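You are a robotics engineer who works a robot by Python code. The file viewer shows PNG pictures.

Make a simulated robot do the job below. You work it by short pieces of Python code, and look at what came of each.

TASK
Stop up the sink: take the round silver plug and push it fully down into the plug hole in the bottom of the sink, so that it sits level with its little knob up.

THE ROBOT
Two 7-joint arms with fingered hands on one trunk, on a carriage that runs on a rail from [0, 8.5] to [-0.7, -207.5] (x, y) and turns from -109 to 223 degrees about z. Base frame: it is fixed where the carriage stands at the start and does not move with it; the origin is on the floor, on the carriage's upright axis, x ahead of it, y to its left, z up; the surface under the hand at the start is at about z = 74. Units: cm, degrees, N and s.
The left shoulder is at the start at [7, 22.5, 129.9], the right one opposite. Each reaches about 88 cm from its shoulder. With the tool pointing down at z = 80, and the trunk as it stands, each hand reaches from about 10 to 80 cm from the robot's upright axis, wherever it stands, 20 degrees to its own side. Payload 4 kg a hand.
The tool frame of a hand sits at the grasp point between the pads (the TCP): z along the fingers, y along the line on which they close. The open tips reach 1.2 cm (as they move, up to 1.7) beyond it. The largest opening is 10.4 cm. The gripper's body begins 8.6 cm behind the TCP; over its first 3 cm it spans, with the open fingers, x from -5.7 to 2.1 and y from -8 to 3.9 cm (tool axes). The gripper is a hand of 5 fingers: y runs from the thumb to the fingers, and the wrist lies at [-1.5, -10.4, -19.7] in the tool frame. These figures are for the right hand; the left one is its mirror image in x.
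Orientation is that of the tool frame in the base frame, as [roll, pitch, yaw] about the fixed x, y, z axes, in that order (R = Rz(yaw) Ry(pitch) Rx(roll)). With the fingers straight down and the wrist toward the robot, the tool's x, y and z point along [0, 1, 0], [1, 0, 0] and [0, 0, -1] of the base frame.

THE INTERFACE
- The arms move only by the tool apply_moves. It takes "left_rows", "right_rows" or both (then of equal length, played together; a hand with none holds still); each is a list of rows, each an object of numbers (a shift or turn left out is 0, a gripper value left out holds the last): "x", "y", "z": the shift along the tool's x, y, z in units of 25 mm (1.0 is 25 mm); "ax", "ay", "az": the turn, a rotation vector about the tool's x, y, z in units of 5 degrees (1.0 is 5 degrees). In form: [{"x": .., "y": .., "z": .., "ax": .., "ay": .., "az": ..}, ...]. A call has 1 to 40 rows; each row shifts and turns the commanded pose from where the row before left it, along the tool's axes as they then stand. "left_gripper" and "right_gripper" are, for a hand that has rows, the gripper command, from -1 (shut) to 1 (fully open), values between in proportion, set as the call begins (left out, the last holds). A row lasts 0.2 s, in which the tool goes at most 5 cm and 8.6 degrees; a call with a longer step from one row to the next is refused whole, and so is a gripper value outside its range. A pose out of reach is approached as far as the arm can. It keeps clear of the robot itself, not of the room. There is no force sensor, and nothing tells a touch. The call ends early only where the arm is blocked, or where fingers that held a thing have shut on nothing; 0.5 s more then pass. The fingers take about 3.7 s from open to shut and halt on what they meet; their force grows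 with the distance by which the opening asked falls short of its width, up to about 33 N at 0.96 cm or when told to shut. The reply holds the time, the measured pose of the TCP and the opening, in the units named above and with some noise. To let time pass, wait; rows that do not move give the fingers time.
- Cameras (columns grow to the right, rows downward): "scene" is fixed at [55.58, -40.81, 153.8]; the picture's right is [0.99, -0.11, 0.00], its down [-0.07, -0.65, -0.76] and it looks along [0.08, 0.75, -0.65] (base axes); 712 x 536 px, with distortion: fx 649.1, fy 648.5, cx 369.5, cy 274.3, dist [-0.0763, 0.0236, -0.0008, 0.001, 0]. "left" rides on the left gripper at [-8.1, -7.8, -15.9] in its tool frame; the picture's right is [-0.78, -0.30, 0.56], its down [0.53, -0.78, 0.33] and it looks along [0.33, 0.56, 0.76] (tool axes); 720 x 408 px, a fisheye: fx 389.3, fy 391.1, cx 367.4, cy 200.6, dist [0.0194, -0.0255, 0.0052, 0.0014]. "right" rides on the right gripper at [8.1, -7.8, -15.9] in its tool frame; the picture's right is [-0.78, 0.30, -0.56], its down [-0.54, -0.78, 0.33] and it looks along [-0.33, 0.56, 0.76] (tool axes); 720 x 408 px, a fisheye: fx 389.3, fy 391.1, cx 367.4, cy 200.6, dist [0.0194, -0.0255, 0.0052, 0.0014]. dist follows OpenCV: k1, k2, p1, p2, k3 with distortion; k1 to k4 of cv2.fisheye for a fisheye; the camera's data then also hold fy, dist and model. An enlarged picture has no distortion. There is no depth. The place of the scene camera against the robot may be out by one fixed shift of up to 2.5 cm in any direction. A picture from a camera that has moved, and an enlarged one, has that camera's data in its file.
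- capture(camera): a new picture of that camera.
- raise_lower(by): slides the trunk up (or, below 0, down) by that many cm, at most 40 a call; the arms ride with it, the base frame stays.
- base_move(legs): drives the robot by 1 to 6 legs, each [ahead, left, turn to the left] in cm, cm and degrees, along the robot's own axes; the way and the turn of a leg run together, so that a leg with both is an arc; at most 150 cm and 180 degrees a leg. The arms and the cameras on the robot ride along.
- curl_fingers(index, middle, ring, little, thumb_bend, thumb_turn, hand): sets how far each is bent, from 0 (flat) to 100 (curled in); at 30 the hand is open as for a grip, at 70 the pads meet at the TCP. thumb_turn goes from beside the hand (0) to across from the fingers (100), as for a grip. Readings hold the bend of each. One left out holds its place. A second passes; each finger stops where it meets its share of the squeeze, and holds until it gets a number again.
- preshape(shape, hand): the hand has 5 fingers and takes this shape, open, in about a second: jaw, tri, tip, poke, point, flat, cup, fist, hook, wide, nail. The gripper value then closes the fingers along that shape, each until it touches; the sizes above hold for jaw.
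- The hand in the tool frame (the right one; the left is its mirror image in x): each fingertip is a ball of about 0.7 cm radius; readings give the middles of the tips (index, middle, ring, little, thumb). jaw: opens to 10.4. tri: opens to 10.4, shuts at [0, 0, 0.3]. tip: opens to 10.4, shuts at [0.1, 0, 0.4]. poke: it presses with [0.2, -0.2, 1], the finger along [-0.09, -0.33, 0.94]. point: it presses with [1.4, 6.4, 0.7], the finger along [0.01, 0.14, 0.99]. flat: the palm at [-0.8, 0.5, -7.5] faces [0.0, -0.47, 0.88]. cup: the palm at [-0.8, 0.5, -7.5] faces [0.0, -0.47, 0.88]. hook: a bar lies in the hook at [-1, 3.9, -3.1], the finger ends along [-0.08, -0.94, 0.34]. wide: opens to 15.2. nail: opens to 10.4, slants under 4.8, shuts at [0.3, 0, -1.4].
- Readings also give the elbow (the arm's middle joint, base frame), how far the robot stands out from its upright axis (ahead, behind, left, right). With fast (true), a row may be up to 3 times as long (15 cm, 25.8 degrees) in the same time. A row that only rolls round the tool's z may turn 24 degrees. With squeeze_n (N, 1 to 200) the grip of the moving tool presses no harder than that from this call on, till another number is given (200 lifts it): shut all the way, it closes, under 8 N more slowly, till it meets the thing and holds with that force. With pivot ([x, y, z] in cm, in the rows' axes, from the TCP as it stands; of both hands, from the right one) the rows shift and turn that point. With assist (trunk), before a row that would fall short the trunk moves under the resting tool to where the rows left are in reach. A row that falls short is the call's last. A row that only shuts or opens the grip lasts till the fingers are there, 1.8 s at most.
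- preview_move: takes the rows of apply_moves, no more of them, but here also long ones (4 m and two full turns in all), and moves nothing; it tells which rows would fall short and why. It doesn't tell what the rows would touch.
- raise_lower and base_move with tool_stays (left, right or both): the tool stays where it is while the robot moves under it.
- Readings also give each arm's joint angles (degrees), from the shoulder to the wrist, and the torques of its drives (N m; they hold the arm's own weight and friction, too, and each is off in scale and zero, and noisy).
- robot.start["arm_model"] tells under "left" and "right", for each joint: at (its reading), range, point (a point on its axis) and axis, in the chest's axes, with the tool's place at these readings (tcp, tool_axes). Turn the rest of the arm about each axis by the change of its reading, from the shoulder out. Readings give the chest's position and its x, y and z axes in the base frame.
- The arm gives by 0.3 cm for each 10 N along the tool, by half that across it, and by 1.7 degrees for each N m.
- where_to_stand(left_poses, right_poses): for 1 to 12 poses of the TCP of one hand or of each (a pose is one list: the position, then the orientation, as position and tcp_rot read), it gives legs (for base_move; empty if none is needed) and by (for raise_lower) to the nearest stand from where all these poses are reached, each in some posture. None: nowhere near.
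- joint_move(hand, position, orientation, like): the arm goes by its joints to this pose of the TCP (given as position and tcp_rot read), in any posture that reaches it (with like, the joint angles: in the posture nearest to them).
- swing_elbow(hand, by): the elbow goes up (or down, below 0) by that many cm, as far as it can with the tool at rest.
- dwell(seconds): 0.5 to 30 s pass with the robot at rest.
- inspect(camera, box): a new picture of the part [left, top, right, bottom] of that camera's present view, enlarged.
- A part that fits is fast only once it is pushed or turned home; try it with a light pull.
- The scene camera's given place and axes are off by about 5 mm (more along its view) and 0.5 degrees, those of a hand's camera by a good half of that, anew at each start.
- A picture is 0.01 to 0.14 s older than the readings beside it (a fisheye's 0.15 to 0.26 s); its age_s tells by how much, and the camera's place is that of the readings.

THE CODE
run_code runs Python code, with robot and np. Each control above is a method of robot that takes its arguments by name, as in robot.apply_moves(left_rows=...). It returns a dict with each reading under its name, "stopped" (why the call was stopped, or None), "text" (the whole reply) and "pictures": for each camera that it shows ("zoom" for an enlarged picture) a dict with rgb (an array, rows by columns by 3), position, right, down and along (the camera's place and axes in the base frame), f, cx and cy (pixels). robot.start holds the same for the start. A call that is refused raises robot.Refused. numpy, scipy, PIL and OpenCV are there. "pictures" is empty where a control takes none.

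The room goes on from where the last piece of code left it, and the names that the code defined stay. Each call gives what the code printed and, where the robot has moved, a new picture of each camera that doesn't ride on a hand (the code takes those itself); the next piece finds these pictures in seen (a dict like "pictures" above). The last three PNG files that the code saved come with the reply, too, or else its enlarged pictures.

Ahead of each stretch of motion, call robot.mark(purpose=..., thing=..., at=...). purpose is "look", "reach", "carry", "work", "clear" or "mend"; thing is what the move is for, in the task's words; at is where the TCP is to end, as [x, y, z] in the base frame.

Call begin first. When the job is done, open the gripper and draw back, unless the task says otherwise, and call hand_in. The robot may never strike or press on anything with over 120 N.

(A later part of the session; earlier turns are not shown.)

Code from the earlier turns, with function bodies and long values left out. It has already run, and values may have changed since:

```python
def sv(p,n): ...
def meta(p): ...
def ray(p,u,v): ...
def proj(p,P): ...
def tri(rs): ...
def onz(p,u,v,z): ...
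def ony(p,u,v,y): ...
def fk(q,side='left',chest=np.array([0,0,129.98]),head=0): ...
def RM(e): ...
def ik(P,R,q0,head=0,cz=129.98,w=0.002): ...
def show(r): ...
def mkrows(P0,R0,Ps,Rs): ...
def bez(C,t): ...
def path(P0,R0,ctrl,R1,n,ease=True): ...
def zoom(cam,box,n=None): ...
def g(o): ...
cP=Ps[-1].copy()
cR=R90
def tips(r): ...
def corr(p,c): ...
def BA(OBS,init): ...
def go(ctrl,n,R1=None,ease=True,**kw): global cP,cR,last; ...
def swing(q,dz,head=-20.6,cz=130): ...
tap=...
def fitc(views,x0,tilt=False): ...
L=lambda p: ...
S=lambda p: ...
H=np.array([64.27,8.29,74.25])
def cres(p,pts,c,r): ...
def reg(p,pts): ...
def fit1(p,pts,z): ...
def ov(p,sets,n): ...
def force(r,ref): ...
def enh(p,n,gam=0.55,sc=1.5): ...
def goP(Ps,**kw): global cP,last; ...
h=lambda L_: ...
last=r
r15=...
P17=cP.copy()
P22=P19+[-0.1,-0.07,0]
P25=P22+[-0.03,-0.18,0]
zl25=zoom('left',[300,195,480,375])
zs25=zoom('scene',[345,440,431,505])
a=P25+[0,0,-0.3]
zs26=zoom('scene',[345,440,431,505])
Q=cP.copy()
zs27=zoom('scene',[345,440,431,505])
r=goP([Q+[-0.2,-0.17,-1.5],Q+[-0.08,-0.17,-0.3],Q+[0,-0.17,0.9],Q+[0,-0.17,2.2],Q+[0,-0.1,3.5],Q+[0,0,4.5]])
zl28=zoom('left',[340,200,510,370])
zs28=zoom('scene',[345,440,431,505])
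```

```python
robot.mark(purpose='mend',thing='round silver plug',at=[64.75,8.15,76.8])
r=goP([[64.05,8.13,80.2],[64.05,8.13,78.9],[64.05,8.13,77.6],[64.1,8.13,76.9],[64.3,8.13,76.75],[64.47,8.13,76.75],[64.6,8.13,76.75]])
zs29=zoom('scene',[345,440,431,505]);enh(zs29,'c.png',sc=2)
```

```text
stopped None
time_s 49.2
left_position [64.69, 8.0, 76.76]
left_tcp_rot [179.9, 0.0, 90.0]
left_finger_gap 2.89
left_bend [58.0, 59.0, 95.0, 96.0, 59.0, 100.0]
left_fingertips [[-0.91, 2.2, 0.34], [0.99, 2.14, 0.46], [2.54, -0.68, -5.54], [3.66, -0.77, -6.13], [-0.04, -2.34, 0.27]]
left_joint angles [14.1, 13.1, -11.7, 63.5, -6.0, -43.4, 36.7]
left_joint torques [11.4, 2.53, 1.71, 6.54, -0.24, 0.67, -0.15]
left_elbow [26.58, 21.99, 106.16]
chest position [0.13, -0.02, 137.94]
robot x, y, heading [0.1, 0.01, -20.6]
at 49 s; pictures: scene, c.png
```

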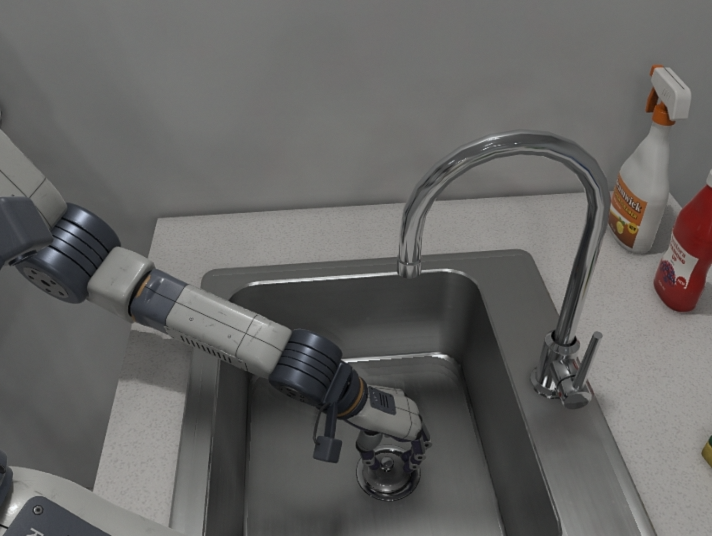

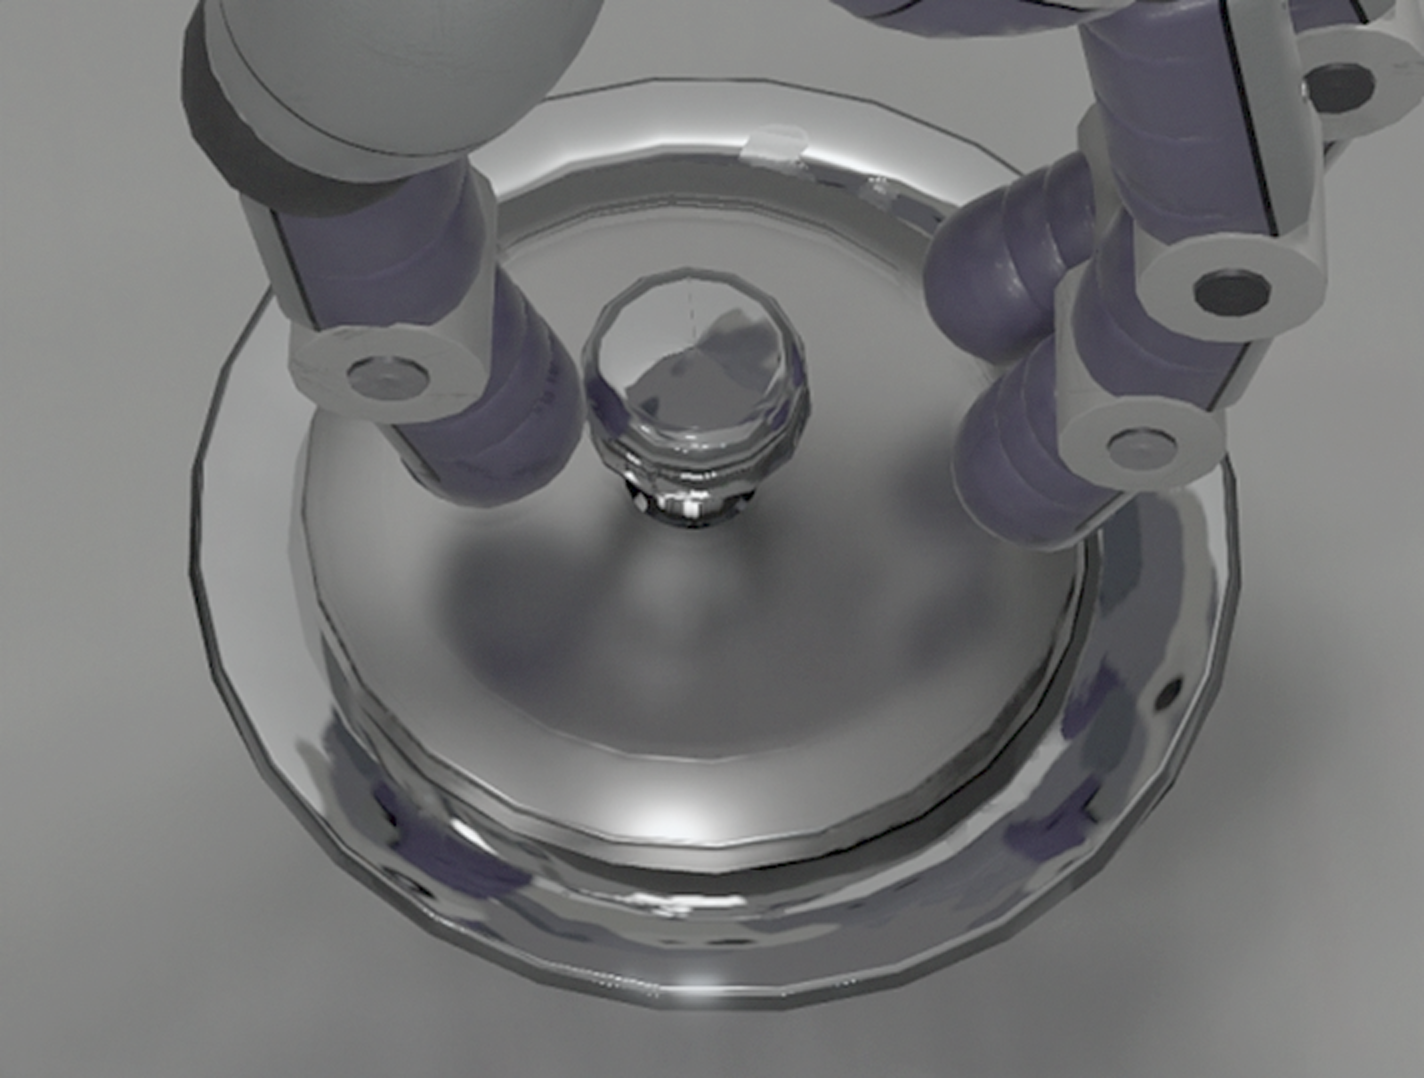

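```python
robot.mark(purpose='mend',thing='round silver plug',at=[65.0,8.0,76.8])
r=goP([[64.76,8.11,76.75],[64.92,8.09,76.75]])
zs30=zoom('scene',[345,440,431,505]);enh(zs30,'c.png',sc=2)
```

```text
stopped None
time_s 49.8
left_position [65.1, 8.0, 76.85]
left_tcp_rot [179.8, 0.0, 90.0]
left_finger_gap 2.86
left_bend [58.0, 59.0, 95.0, 96.0, 59.0, 100.0]
left_fingertips [[-0.91, 2.2, 0.34], [0.99, 2.14, 0.46], [2.54, -0.68, -5.54], [3.66, -0.77, -6.13], [-0.04, -2.34, 0.27]]
left_joint angles [14.8, 13.1, -11.7, 62.7, -5.9, -43.1, 36.5]
left_joint torques [11.11, 2.67, 1.21, 7.05, -0.29, 0.66, -0.15]
left_elbow [26.87, 21.87, 106.26]
chest position [0.13, -0.02, 137.94]
robot x, y, heading [0.1, 0.01, -20.6]
at 50 s; pictures: scene, c.png
```

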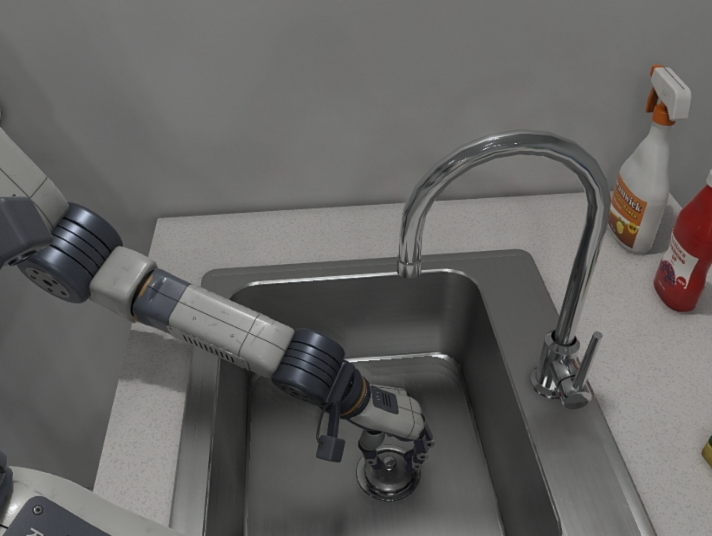

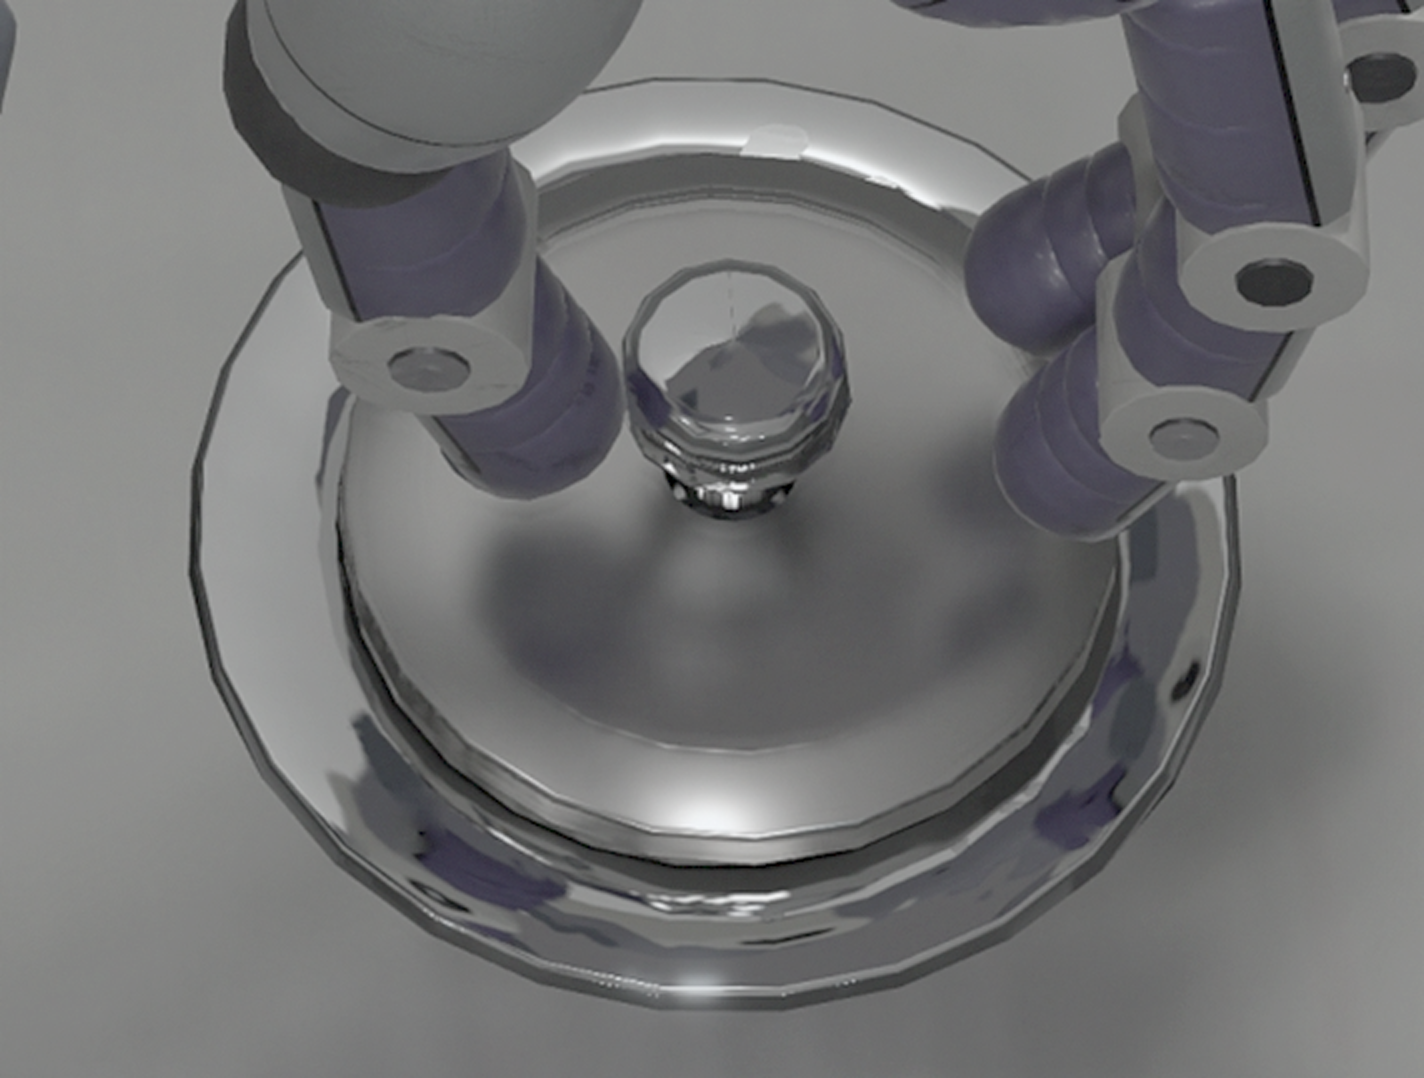

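```python
robot.mark(purpose='mend',thing='round silver plug',at=[63.55,8.15,76.8])
r=goP([[64.5,8.2,76.75],[64.0,8.25,76.75],[63.7,8.25,76.75],[63.53,8.22,76.75]])
zs31=zoom('scene',[345,440,431,505]);enh(zs31,'c.png',sc=2)
```

```text
stopped None
time_s 50.9
left_position [63.62, 8.3, 76.71]
left_tcp_rot [179.8, 0.0, 90.0]
left_finger_gap 2.87
left_bend [58.0, 58.0, 95.0, 96.0, 59.0, 100.0]
left_fingertips [[-0.91, 2.2, 0.34], [0.99, 2.14, 0.46], [2.54, -0.68, -5.54], [3.66, -0.77, -6.13], [-0.04, -2.34, 0.27]]
left_joint angles [12.0, 13.3, -11.4, 66.3, -6.4, -44.2, 37.0]
left_joint torques [9.63, 2.74, 1.56, 7.28, -0.26, 0.53, -0.05]
left_elbow [25.37, 22.56, 105.9]
chest position [0.13, -0.03, 137.94]
robot x, y, heading [0.1, 0.01, -20.6]
at 51 s; pictures: scene, c.png
```

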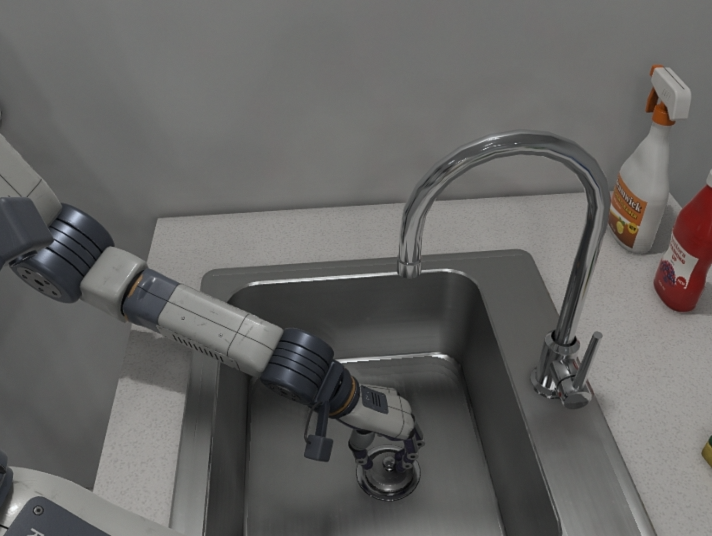

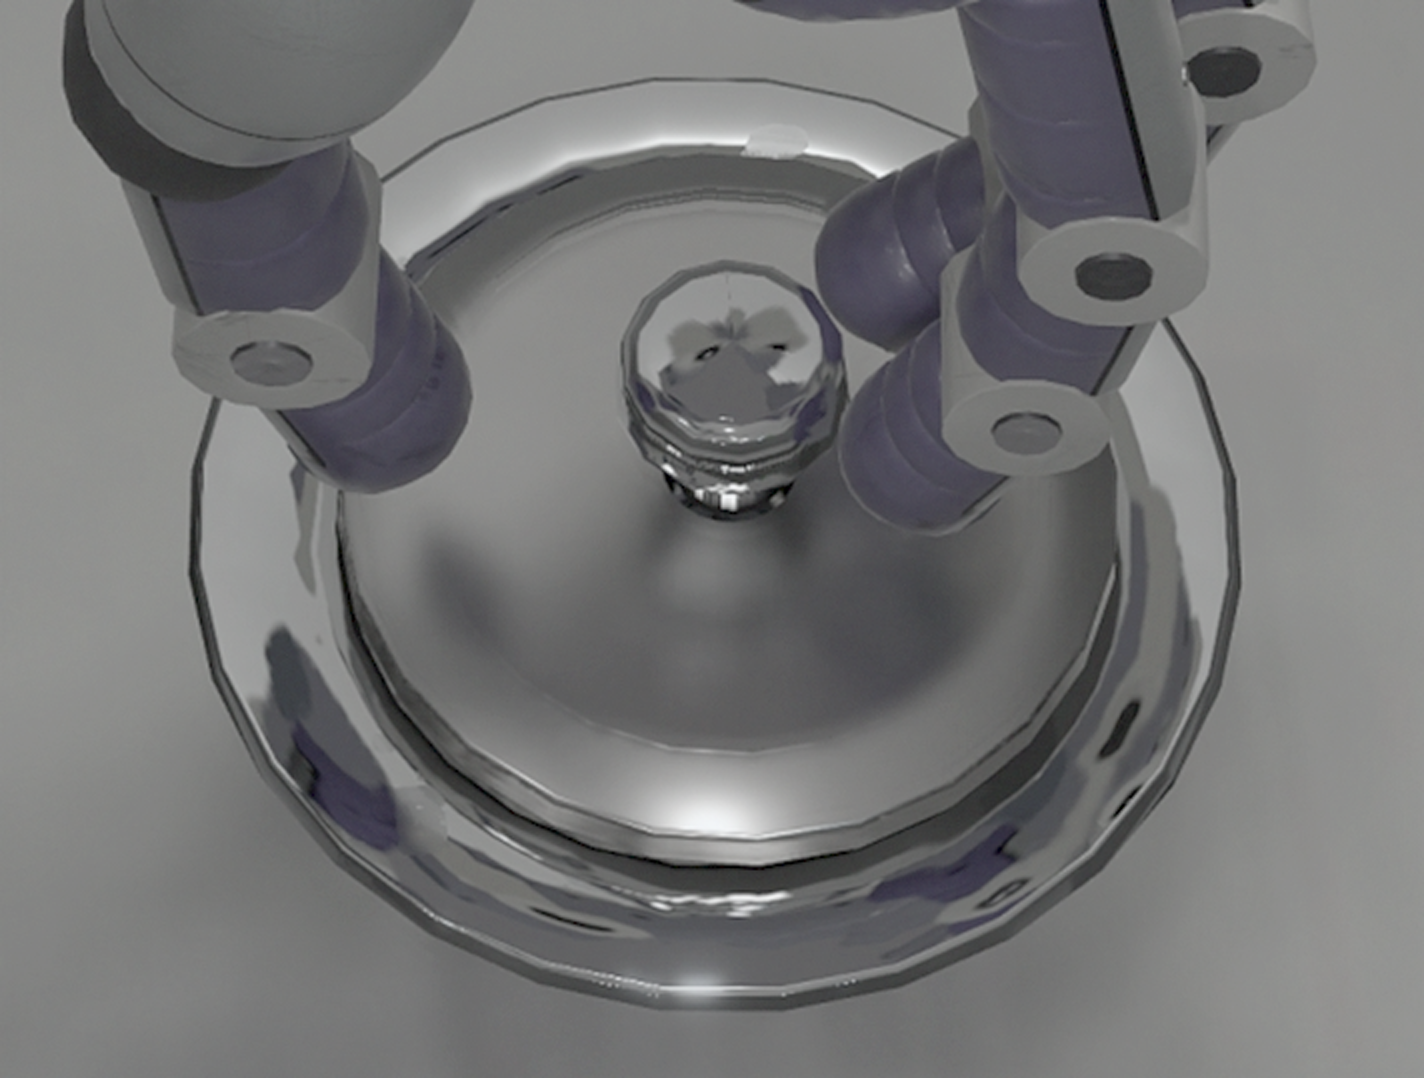

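```python
robot.mark(purpose='mend',thing='round silver plug',at=[63.5,8.15,76.75])
r=goP([[63.46,8.17,76.75],[63.40,8.12,76.75]])
zs32=zoom('scene',[345,440,431,505]);enh(zs32,'c.png',sc=2)
ctrl=[[63.9,8.2,79],[64.5,8.2,84],[56,18,90],[54,21,103]]
rows,Ps=path(cP,cR,ctrl,cR,13);print(robot.preview_move(left_rows=rows)['text'])
q=np.array(last['left_joint angles'])
for P in Ps:
    q,e,pts=ik(P,cR,q,-20.6,138);el,wr=pts[3],pts[5]
    body=np.array([P+(wr-P)*t for t in np.linspace(0,1,8)]+[P+cR@[0,6,-5],P+cR@[0,4,-10],P+cR@[-8.1,-7.8,-15.9]])
    print(P.round(2),el.round(0),'tap %.1f'%np.linalg.norm(body[:,None]-tap[None],axis=2).min())
```

```text
stopped None
time_s 51.6
left_position [63.62, 8.14, 76.81]
left_tcp_rot [179.9, -0.1, 90.0]
left_finger_gap 2.87
left_bend [58.0, 58.0, 95.0, 96.0, 59.0, 100.0]
left_fingertips [[-0.91, 2.2, 0.34], [0.99, 2.14, 0.46], [2.54, -0.68, -5.54], [3.66, -0.77, -6.13], [-0.04, -2.34, 0.27]]
left_joint angles [11.9, 13.1, -11.5, 66.5, -6.6, -44.3, 37.1]
left_joint torques [10.38, 2.28, 1.44, 6.86, -0.22, 0.59, -0.08]
left_elbow [25.29, 22.26, 105.96]
chest position [0.12, -0.02, 137.94]
robot x, y, heading [0.1, 0.01, -20.6]
every row is in reach
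left fingertips at the last pose, as now bent (base frame): [[56.3, 20.1, 102.6], [56.3, 21.9, 102.6], [53.4, 23.5, 108.6], [53.3, 24.7, 109.2], [51.8, 21.0, 102.7]]
[63.56  8.17 77.68] [ 25.  23. 106.] tap 18.6
[63.56  8.46 79.25] [ 25.  23. 106.] tap 17.5
[63.12  9.24 81.27] [ 24.  25. 106.] tap 16.6
[62.23 10.49 83.51] [ 23.  26. 106.] tap 16.3
[61.01 12.07 85.9 ] [ 22.  28. 106.] tap 15.9
[59.62 13.81 88.4 ] [ 21.  30. 107.] tap 14.2
[58.22 15.57 90.99] [ 20.  32. 107.] tap 13.1
[56.92 17.19 93.63] [ 19.  34. 108.] tap 12.6
[55.83 18.56 96.2 ] [ 18.  36. 109.] tap 12.8
[55.01 19.61 98.57] [ 18.  37. 109.] tap 13.4
[ 54.47  20.33 100.59] [ 18.  37. 110.] tap 14.0
[ 54.15  20.78 102.1 ] [ 18.  38. 110.] tap 14.3
[ 54.  21. 103.] [ 18.  38. 110.] tap 14.3
at 52 s; pictures: scene, c.png
```

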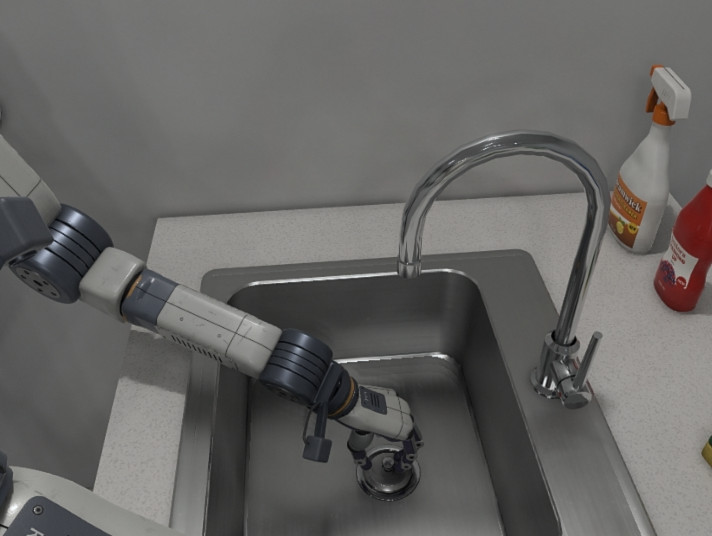

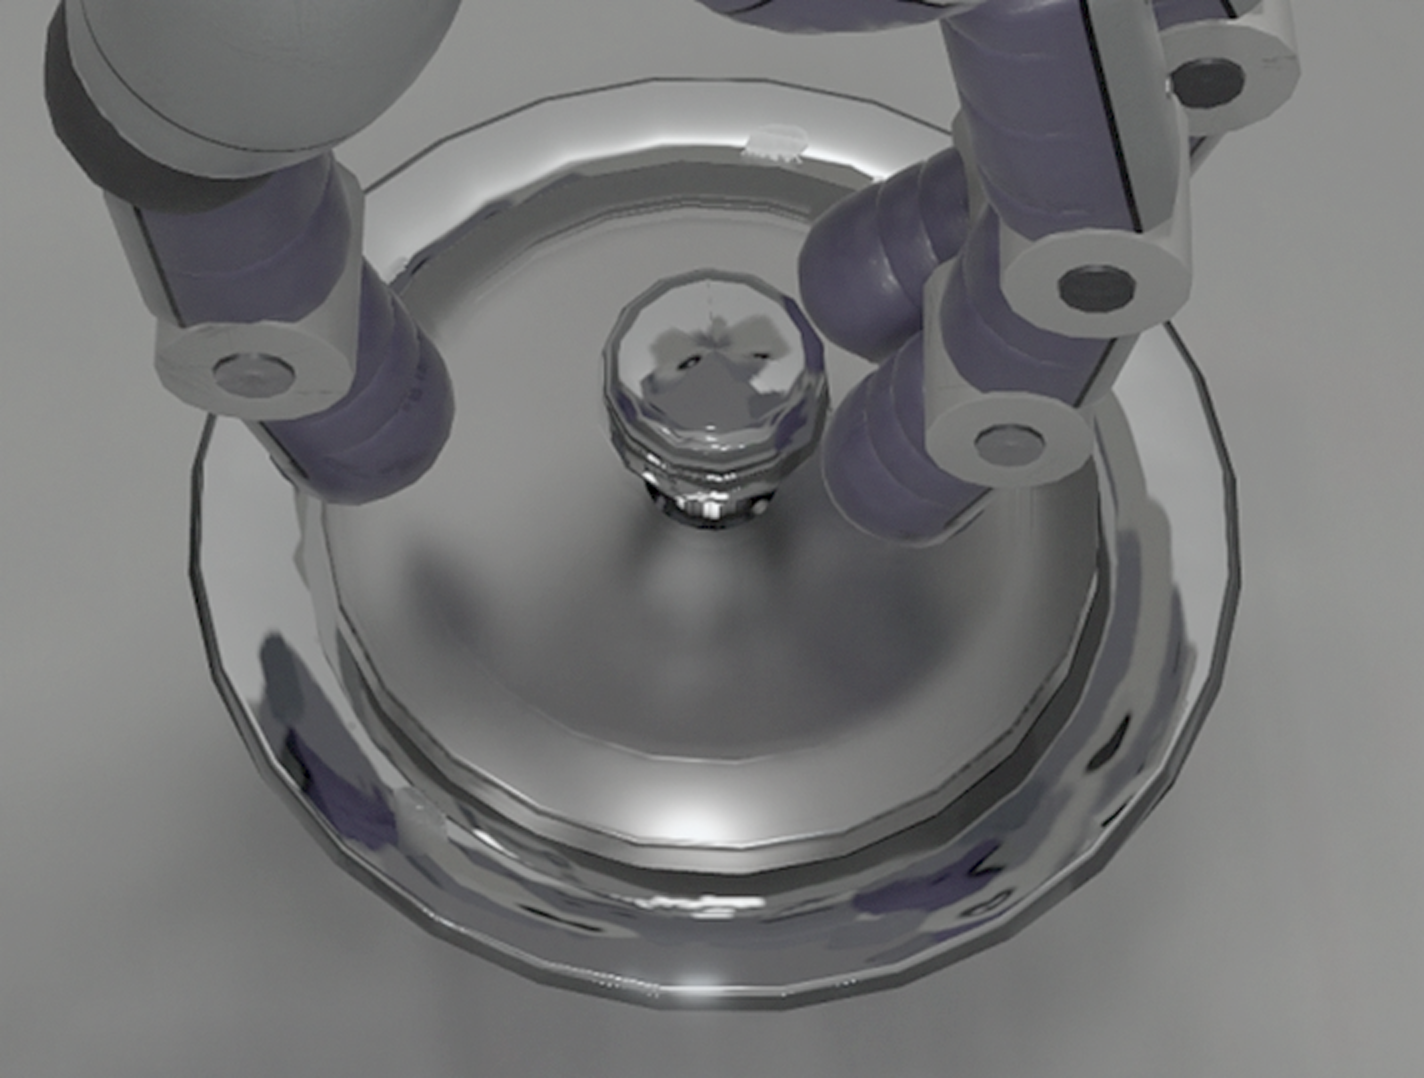

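```python
robot.mark(purpose='clear',thing='round silver plug',at=[54,21,103])
a=np.array([63.85,8.15,77.0])
_,Ps=path(a,cR,[[64.1,8.2,80],[64.5,8.2,84],[56,18,90],[54,21,103]],cR,13)
r=goP([a]+list(Ps),left_gripper=1)
zs33=zoom('scene',[345,440,431,505]);enh(zs33,'c.png',sc=2)
pl33=robot.capture(camera='left')['pictures']['left'];u,v=proj(pl33,H)[0];print(u,v)
zl33=zoom('left',[u-50,v-50,u+50,v+50]);enh(zl33,'a.png',sc=2)
```

```text
stopped None
time_s 54.8
left_position [54.1, 21.0, 103.09]
left_tcp_rot [179.8, 0.0, 90.0]
left_finger_gap 9.95
left_bend [31.0, 30.0, 95.0, 96.0, 32.0, 97.0]
left_fingertips [[-0.95, 5.76, 0.25], [0.92, 5.87, 0.41], [2.54, -0.68, -5.54], [3.66, -0.77, -6.13], [0.01, -6.0, 0.2]]
left_joint angles [-10.8, 36.6, 10.5, 127.1, 21.1, -83.3, 32.7]
left_joint torques [4.46, 8.49, 3.86, 5.27, -0.21, 0.6, -0.12]
left_elbow [18.57, 39.04, 111.09]
chest position [-0.04, -0.01, 137.82]
robot x, y, heading [0.1, 0.01, -20.6]
562.8658031833376 188.40575294993232
at 55 s; pictures: scene, c.png, a.png
```

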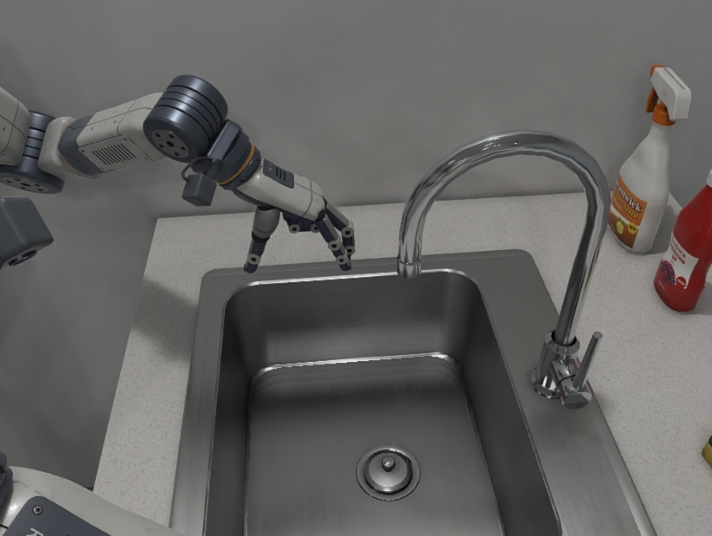

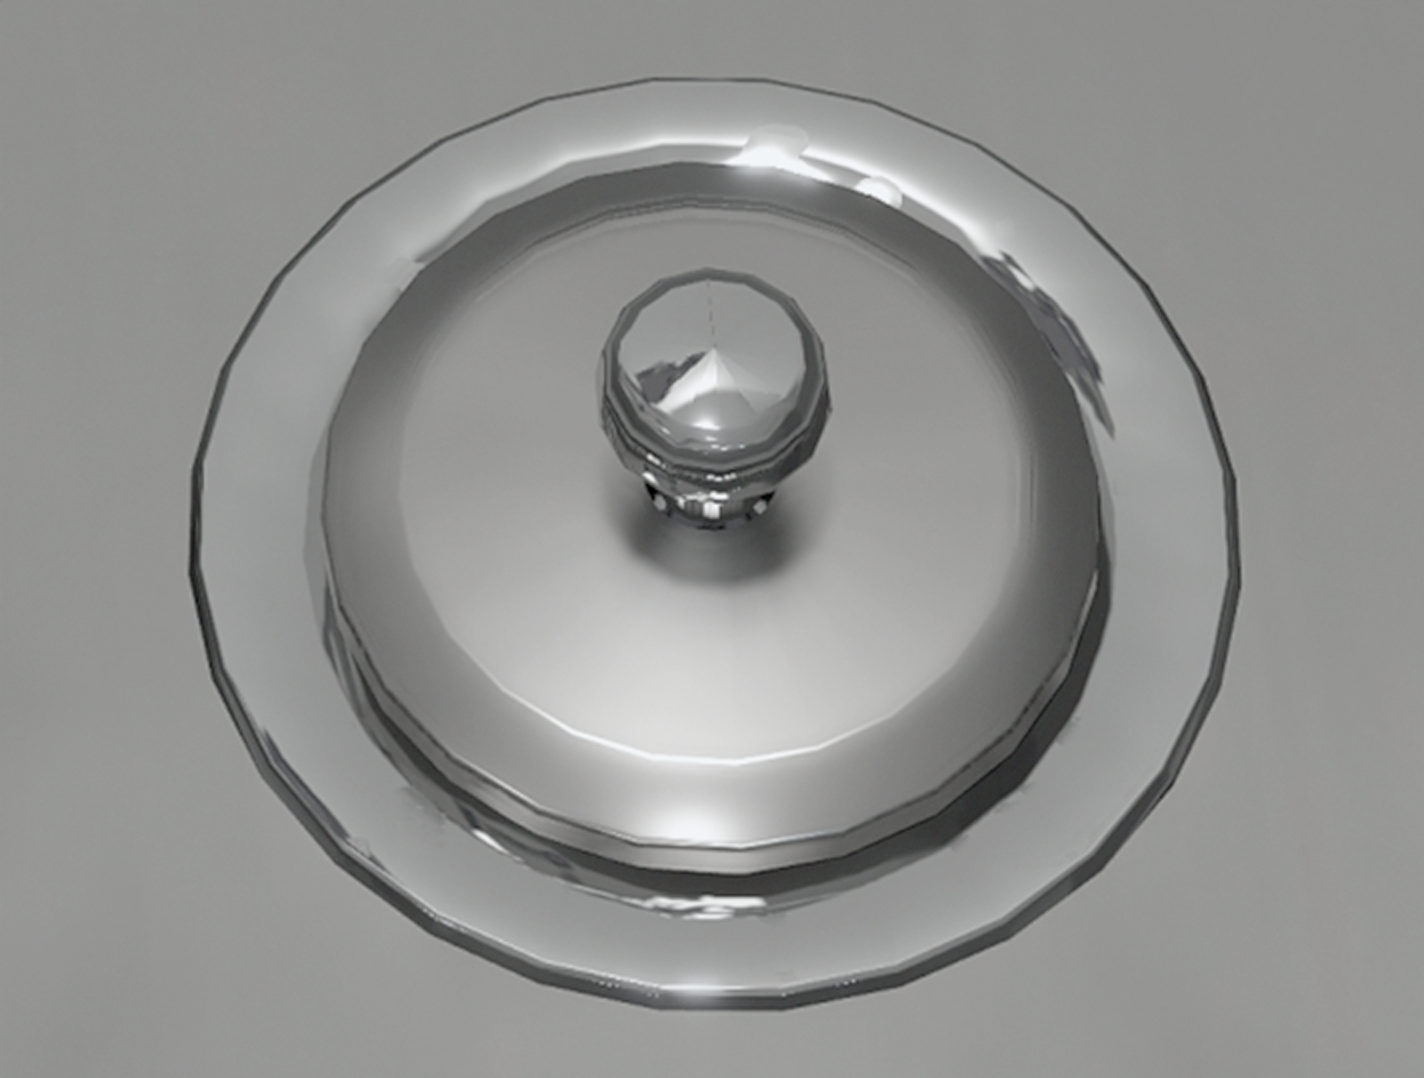

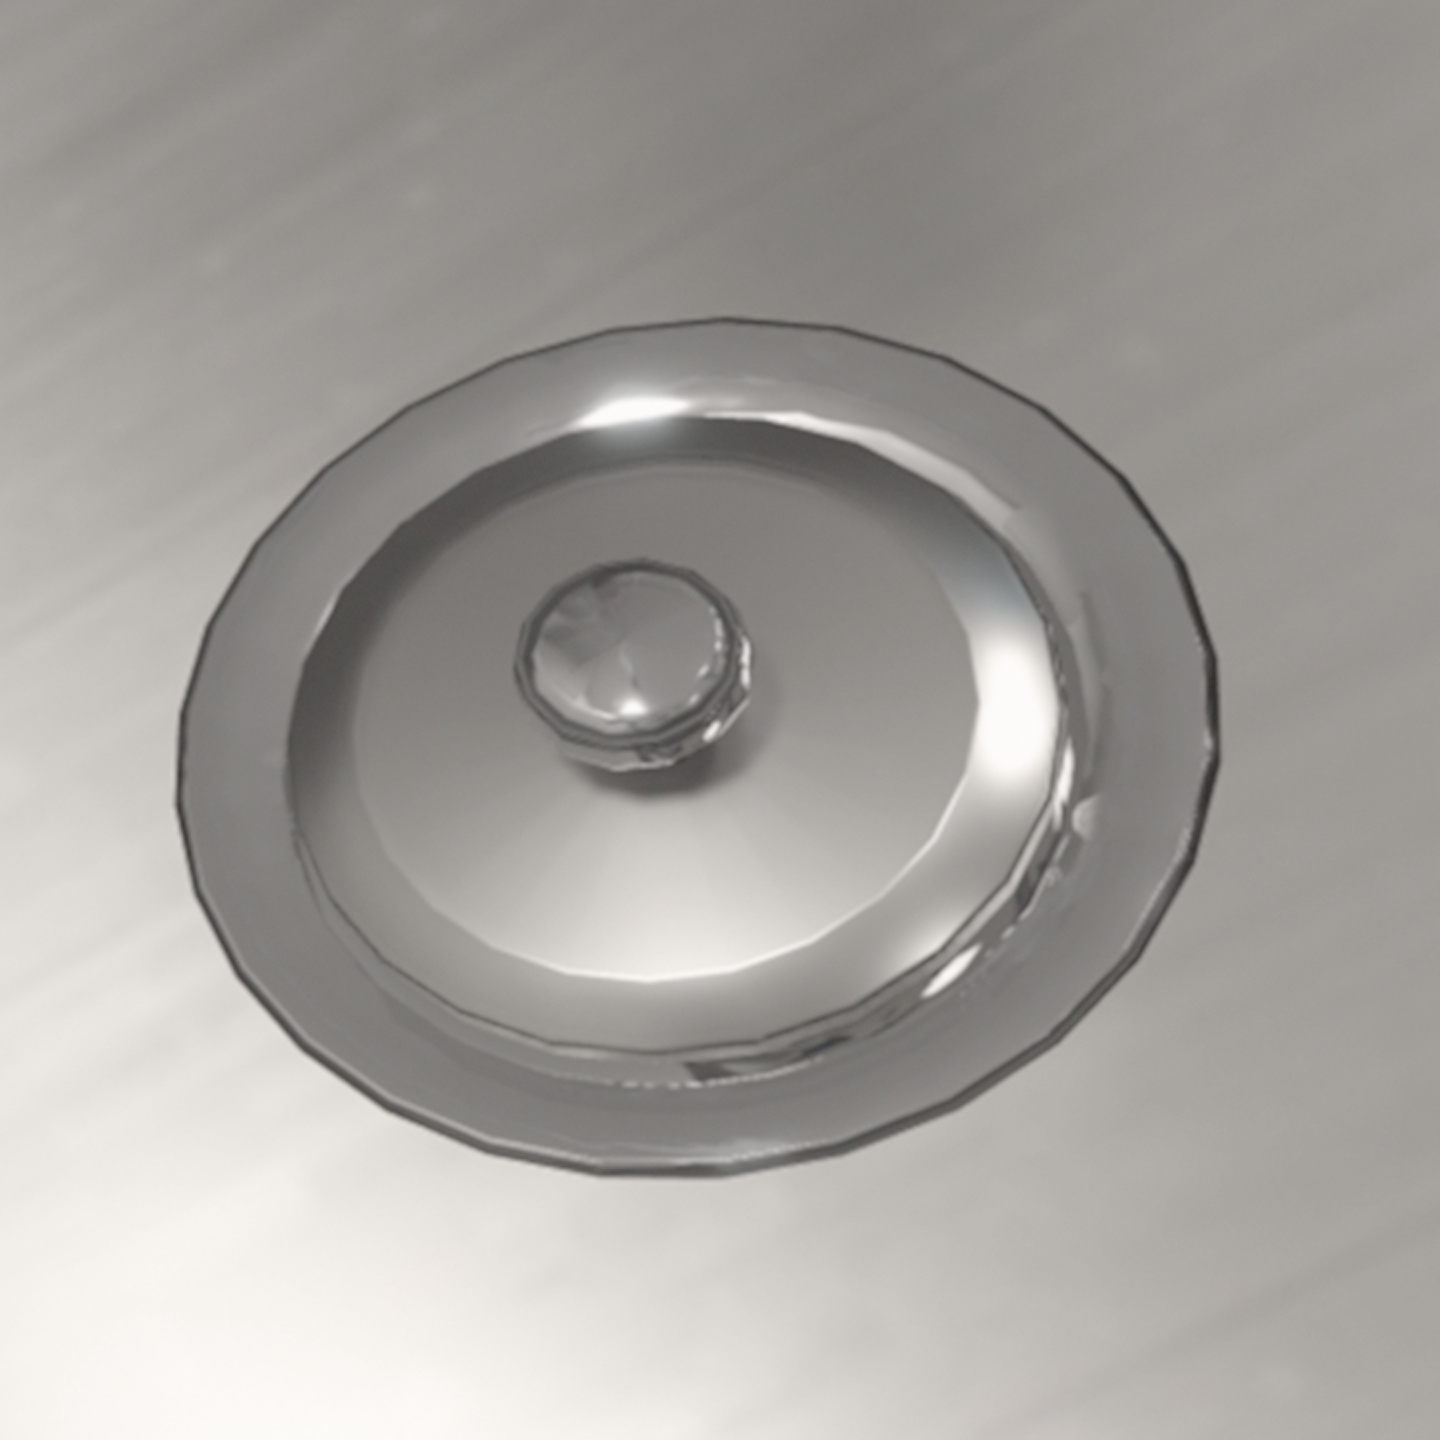

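Request:
hand_in()

```text
Handed in.
```

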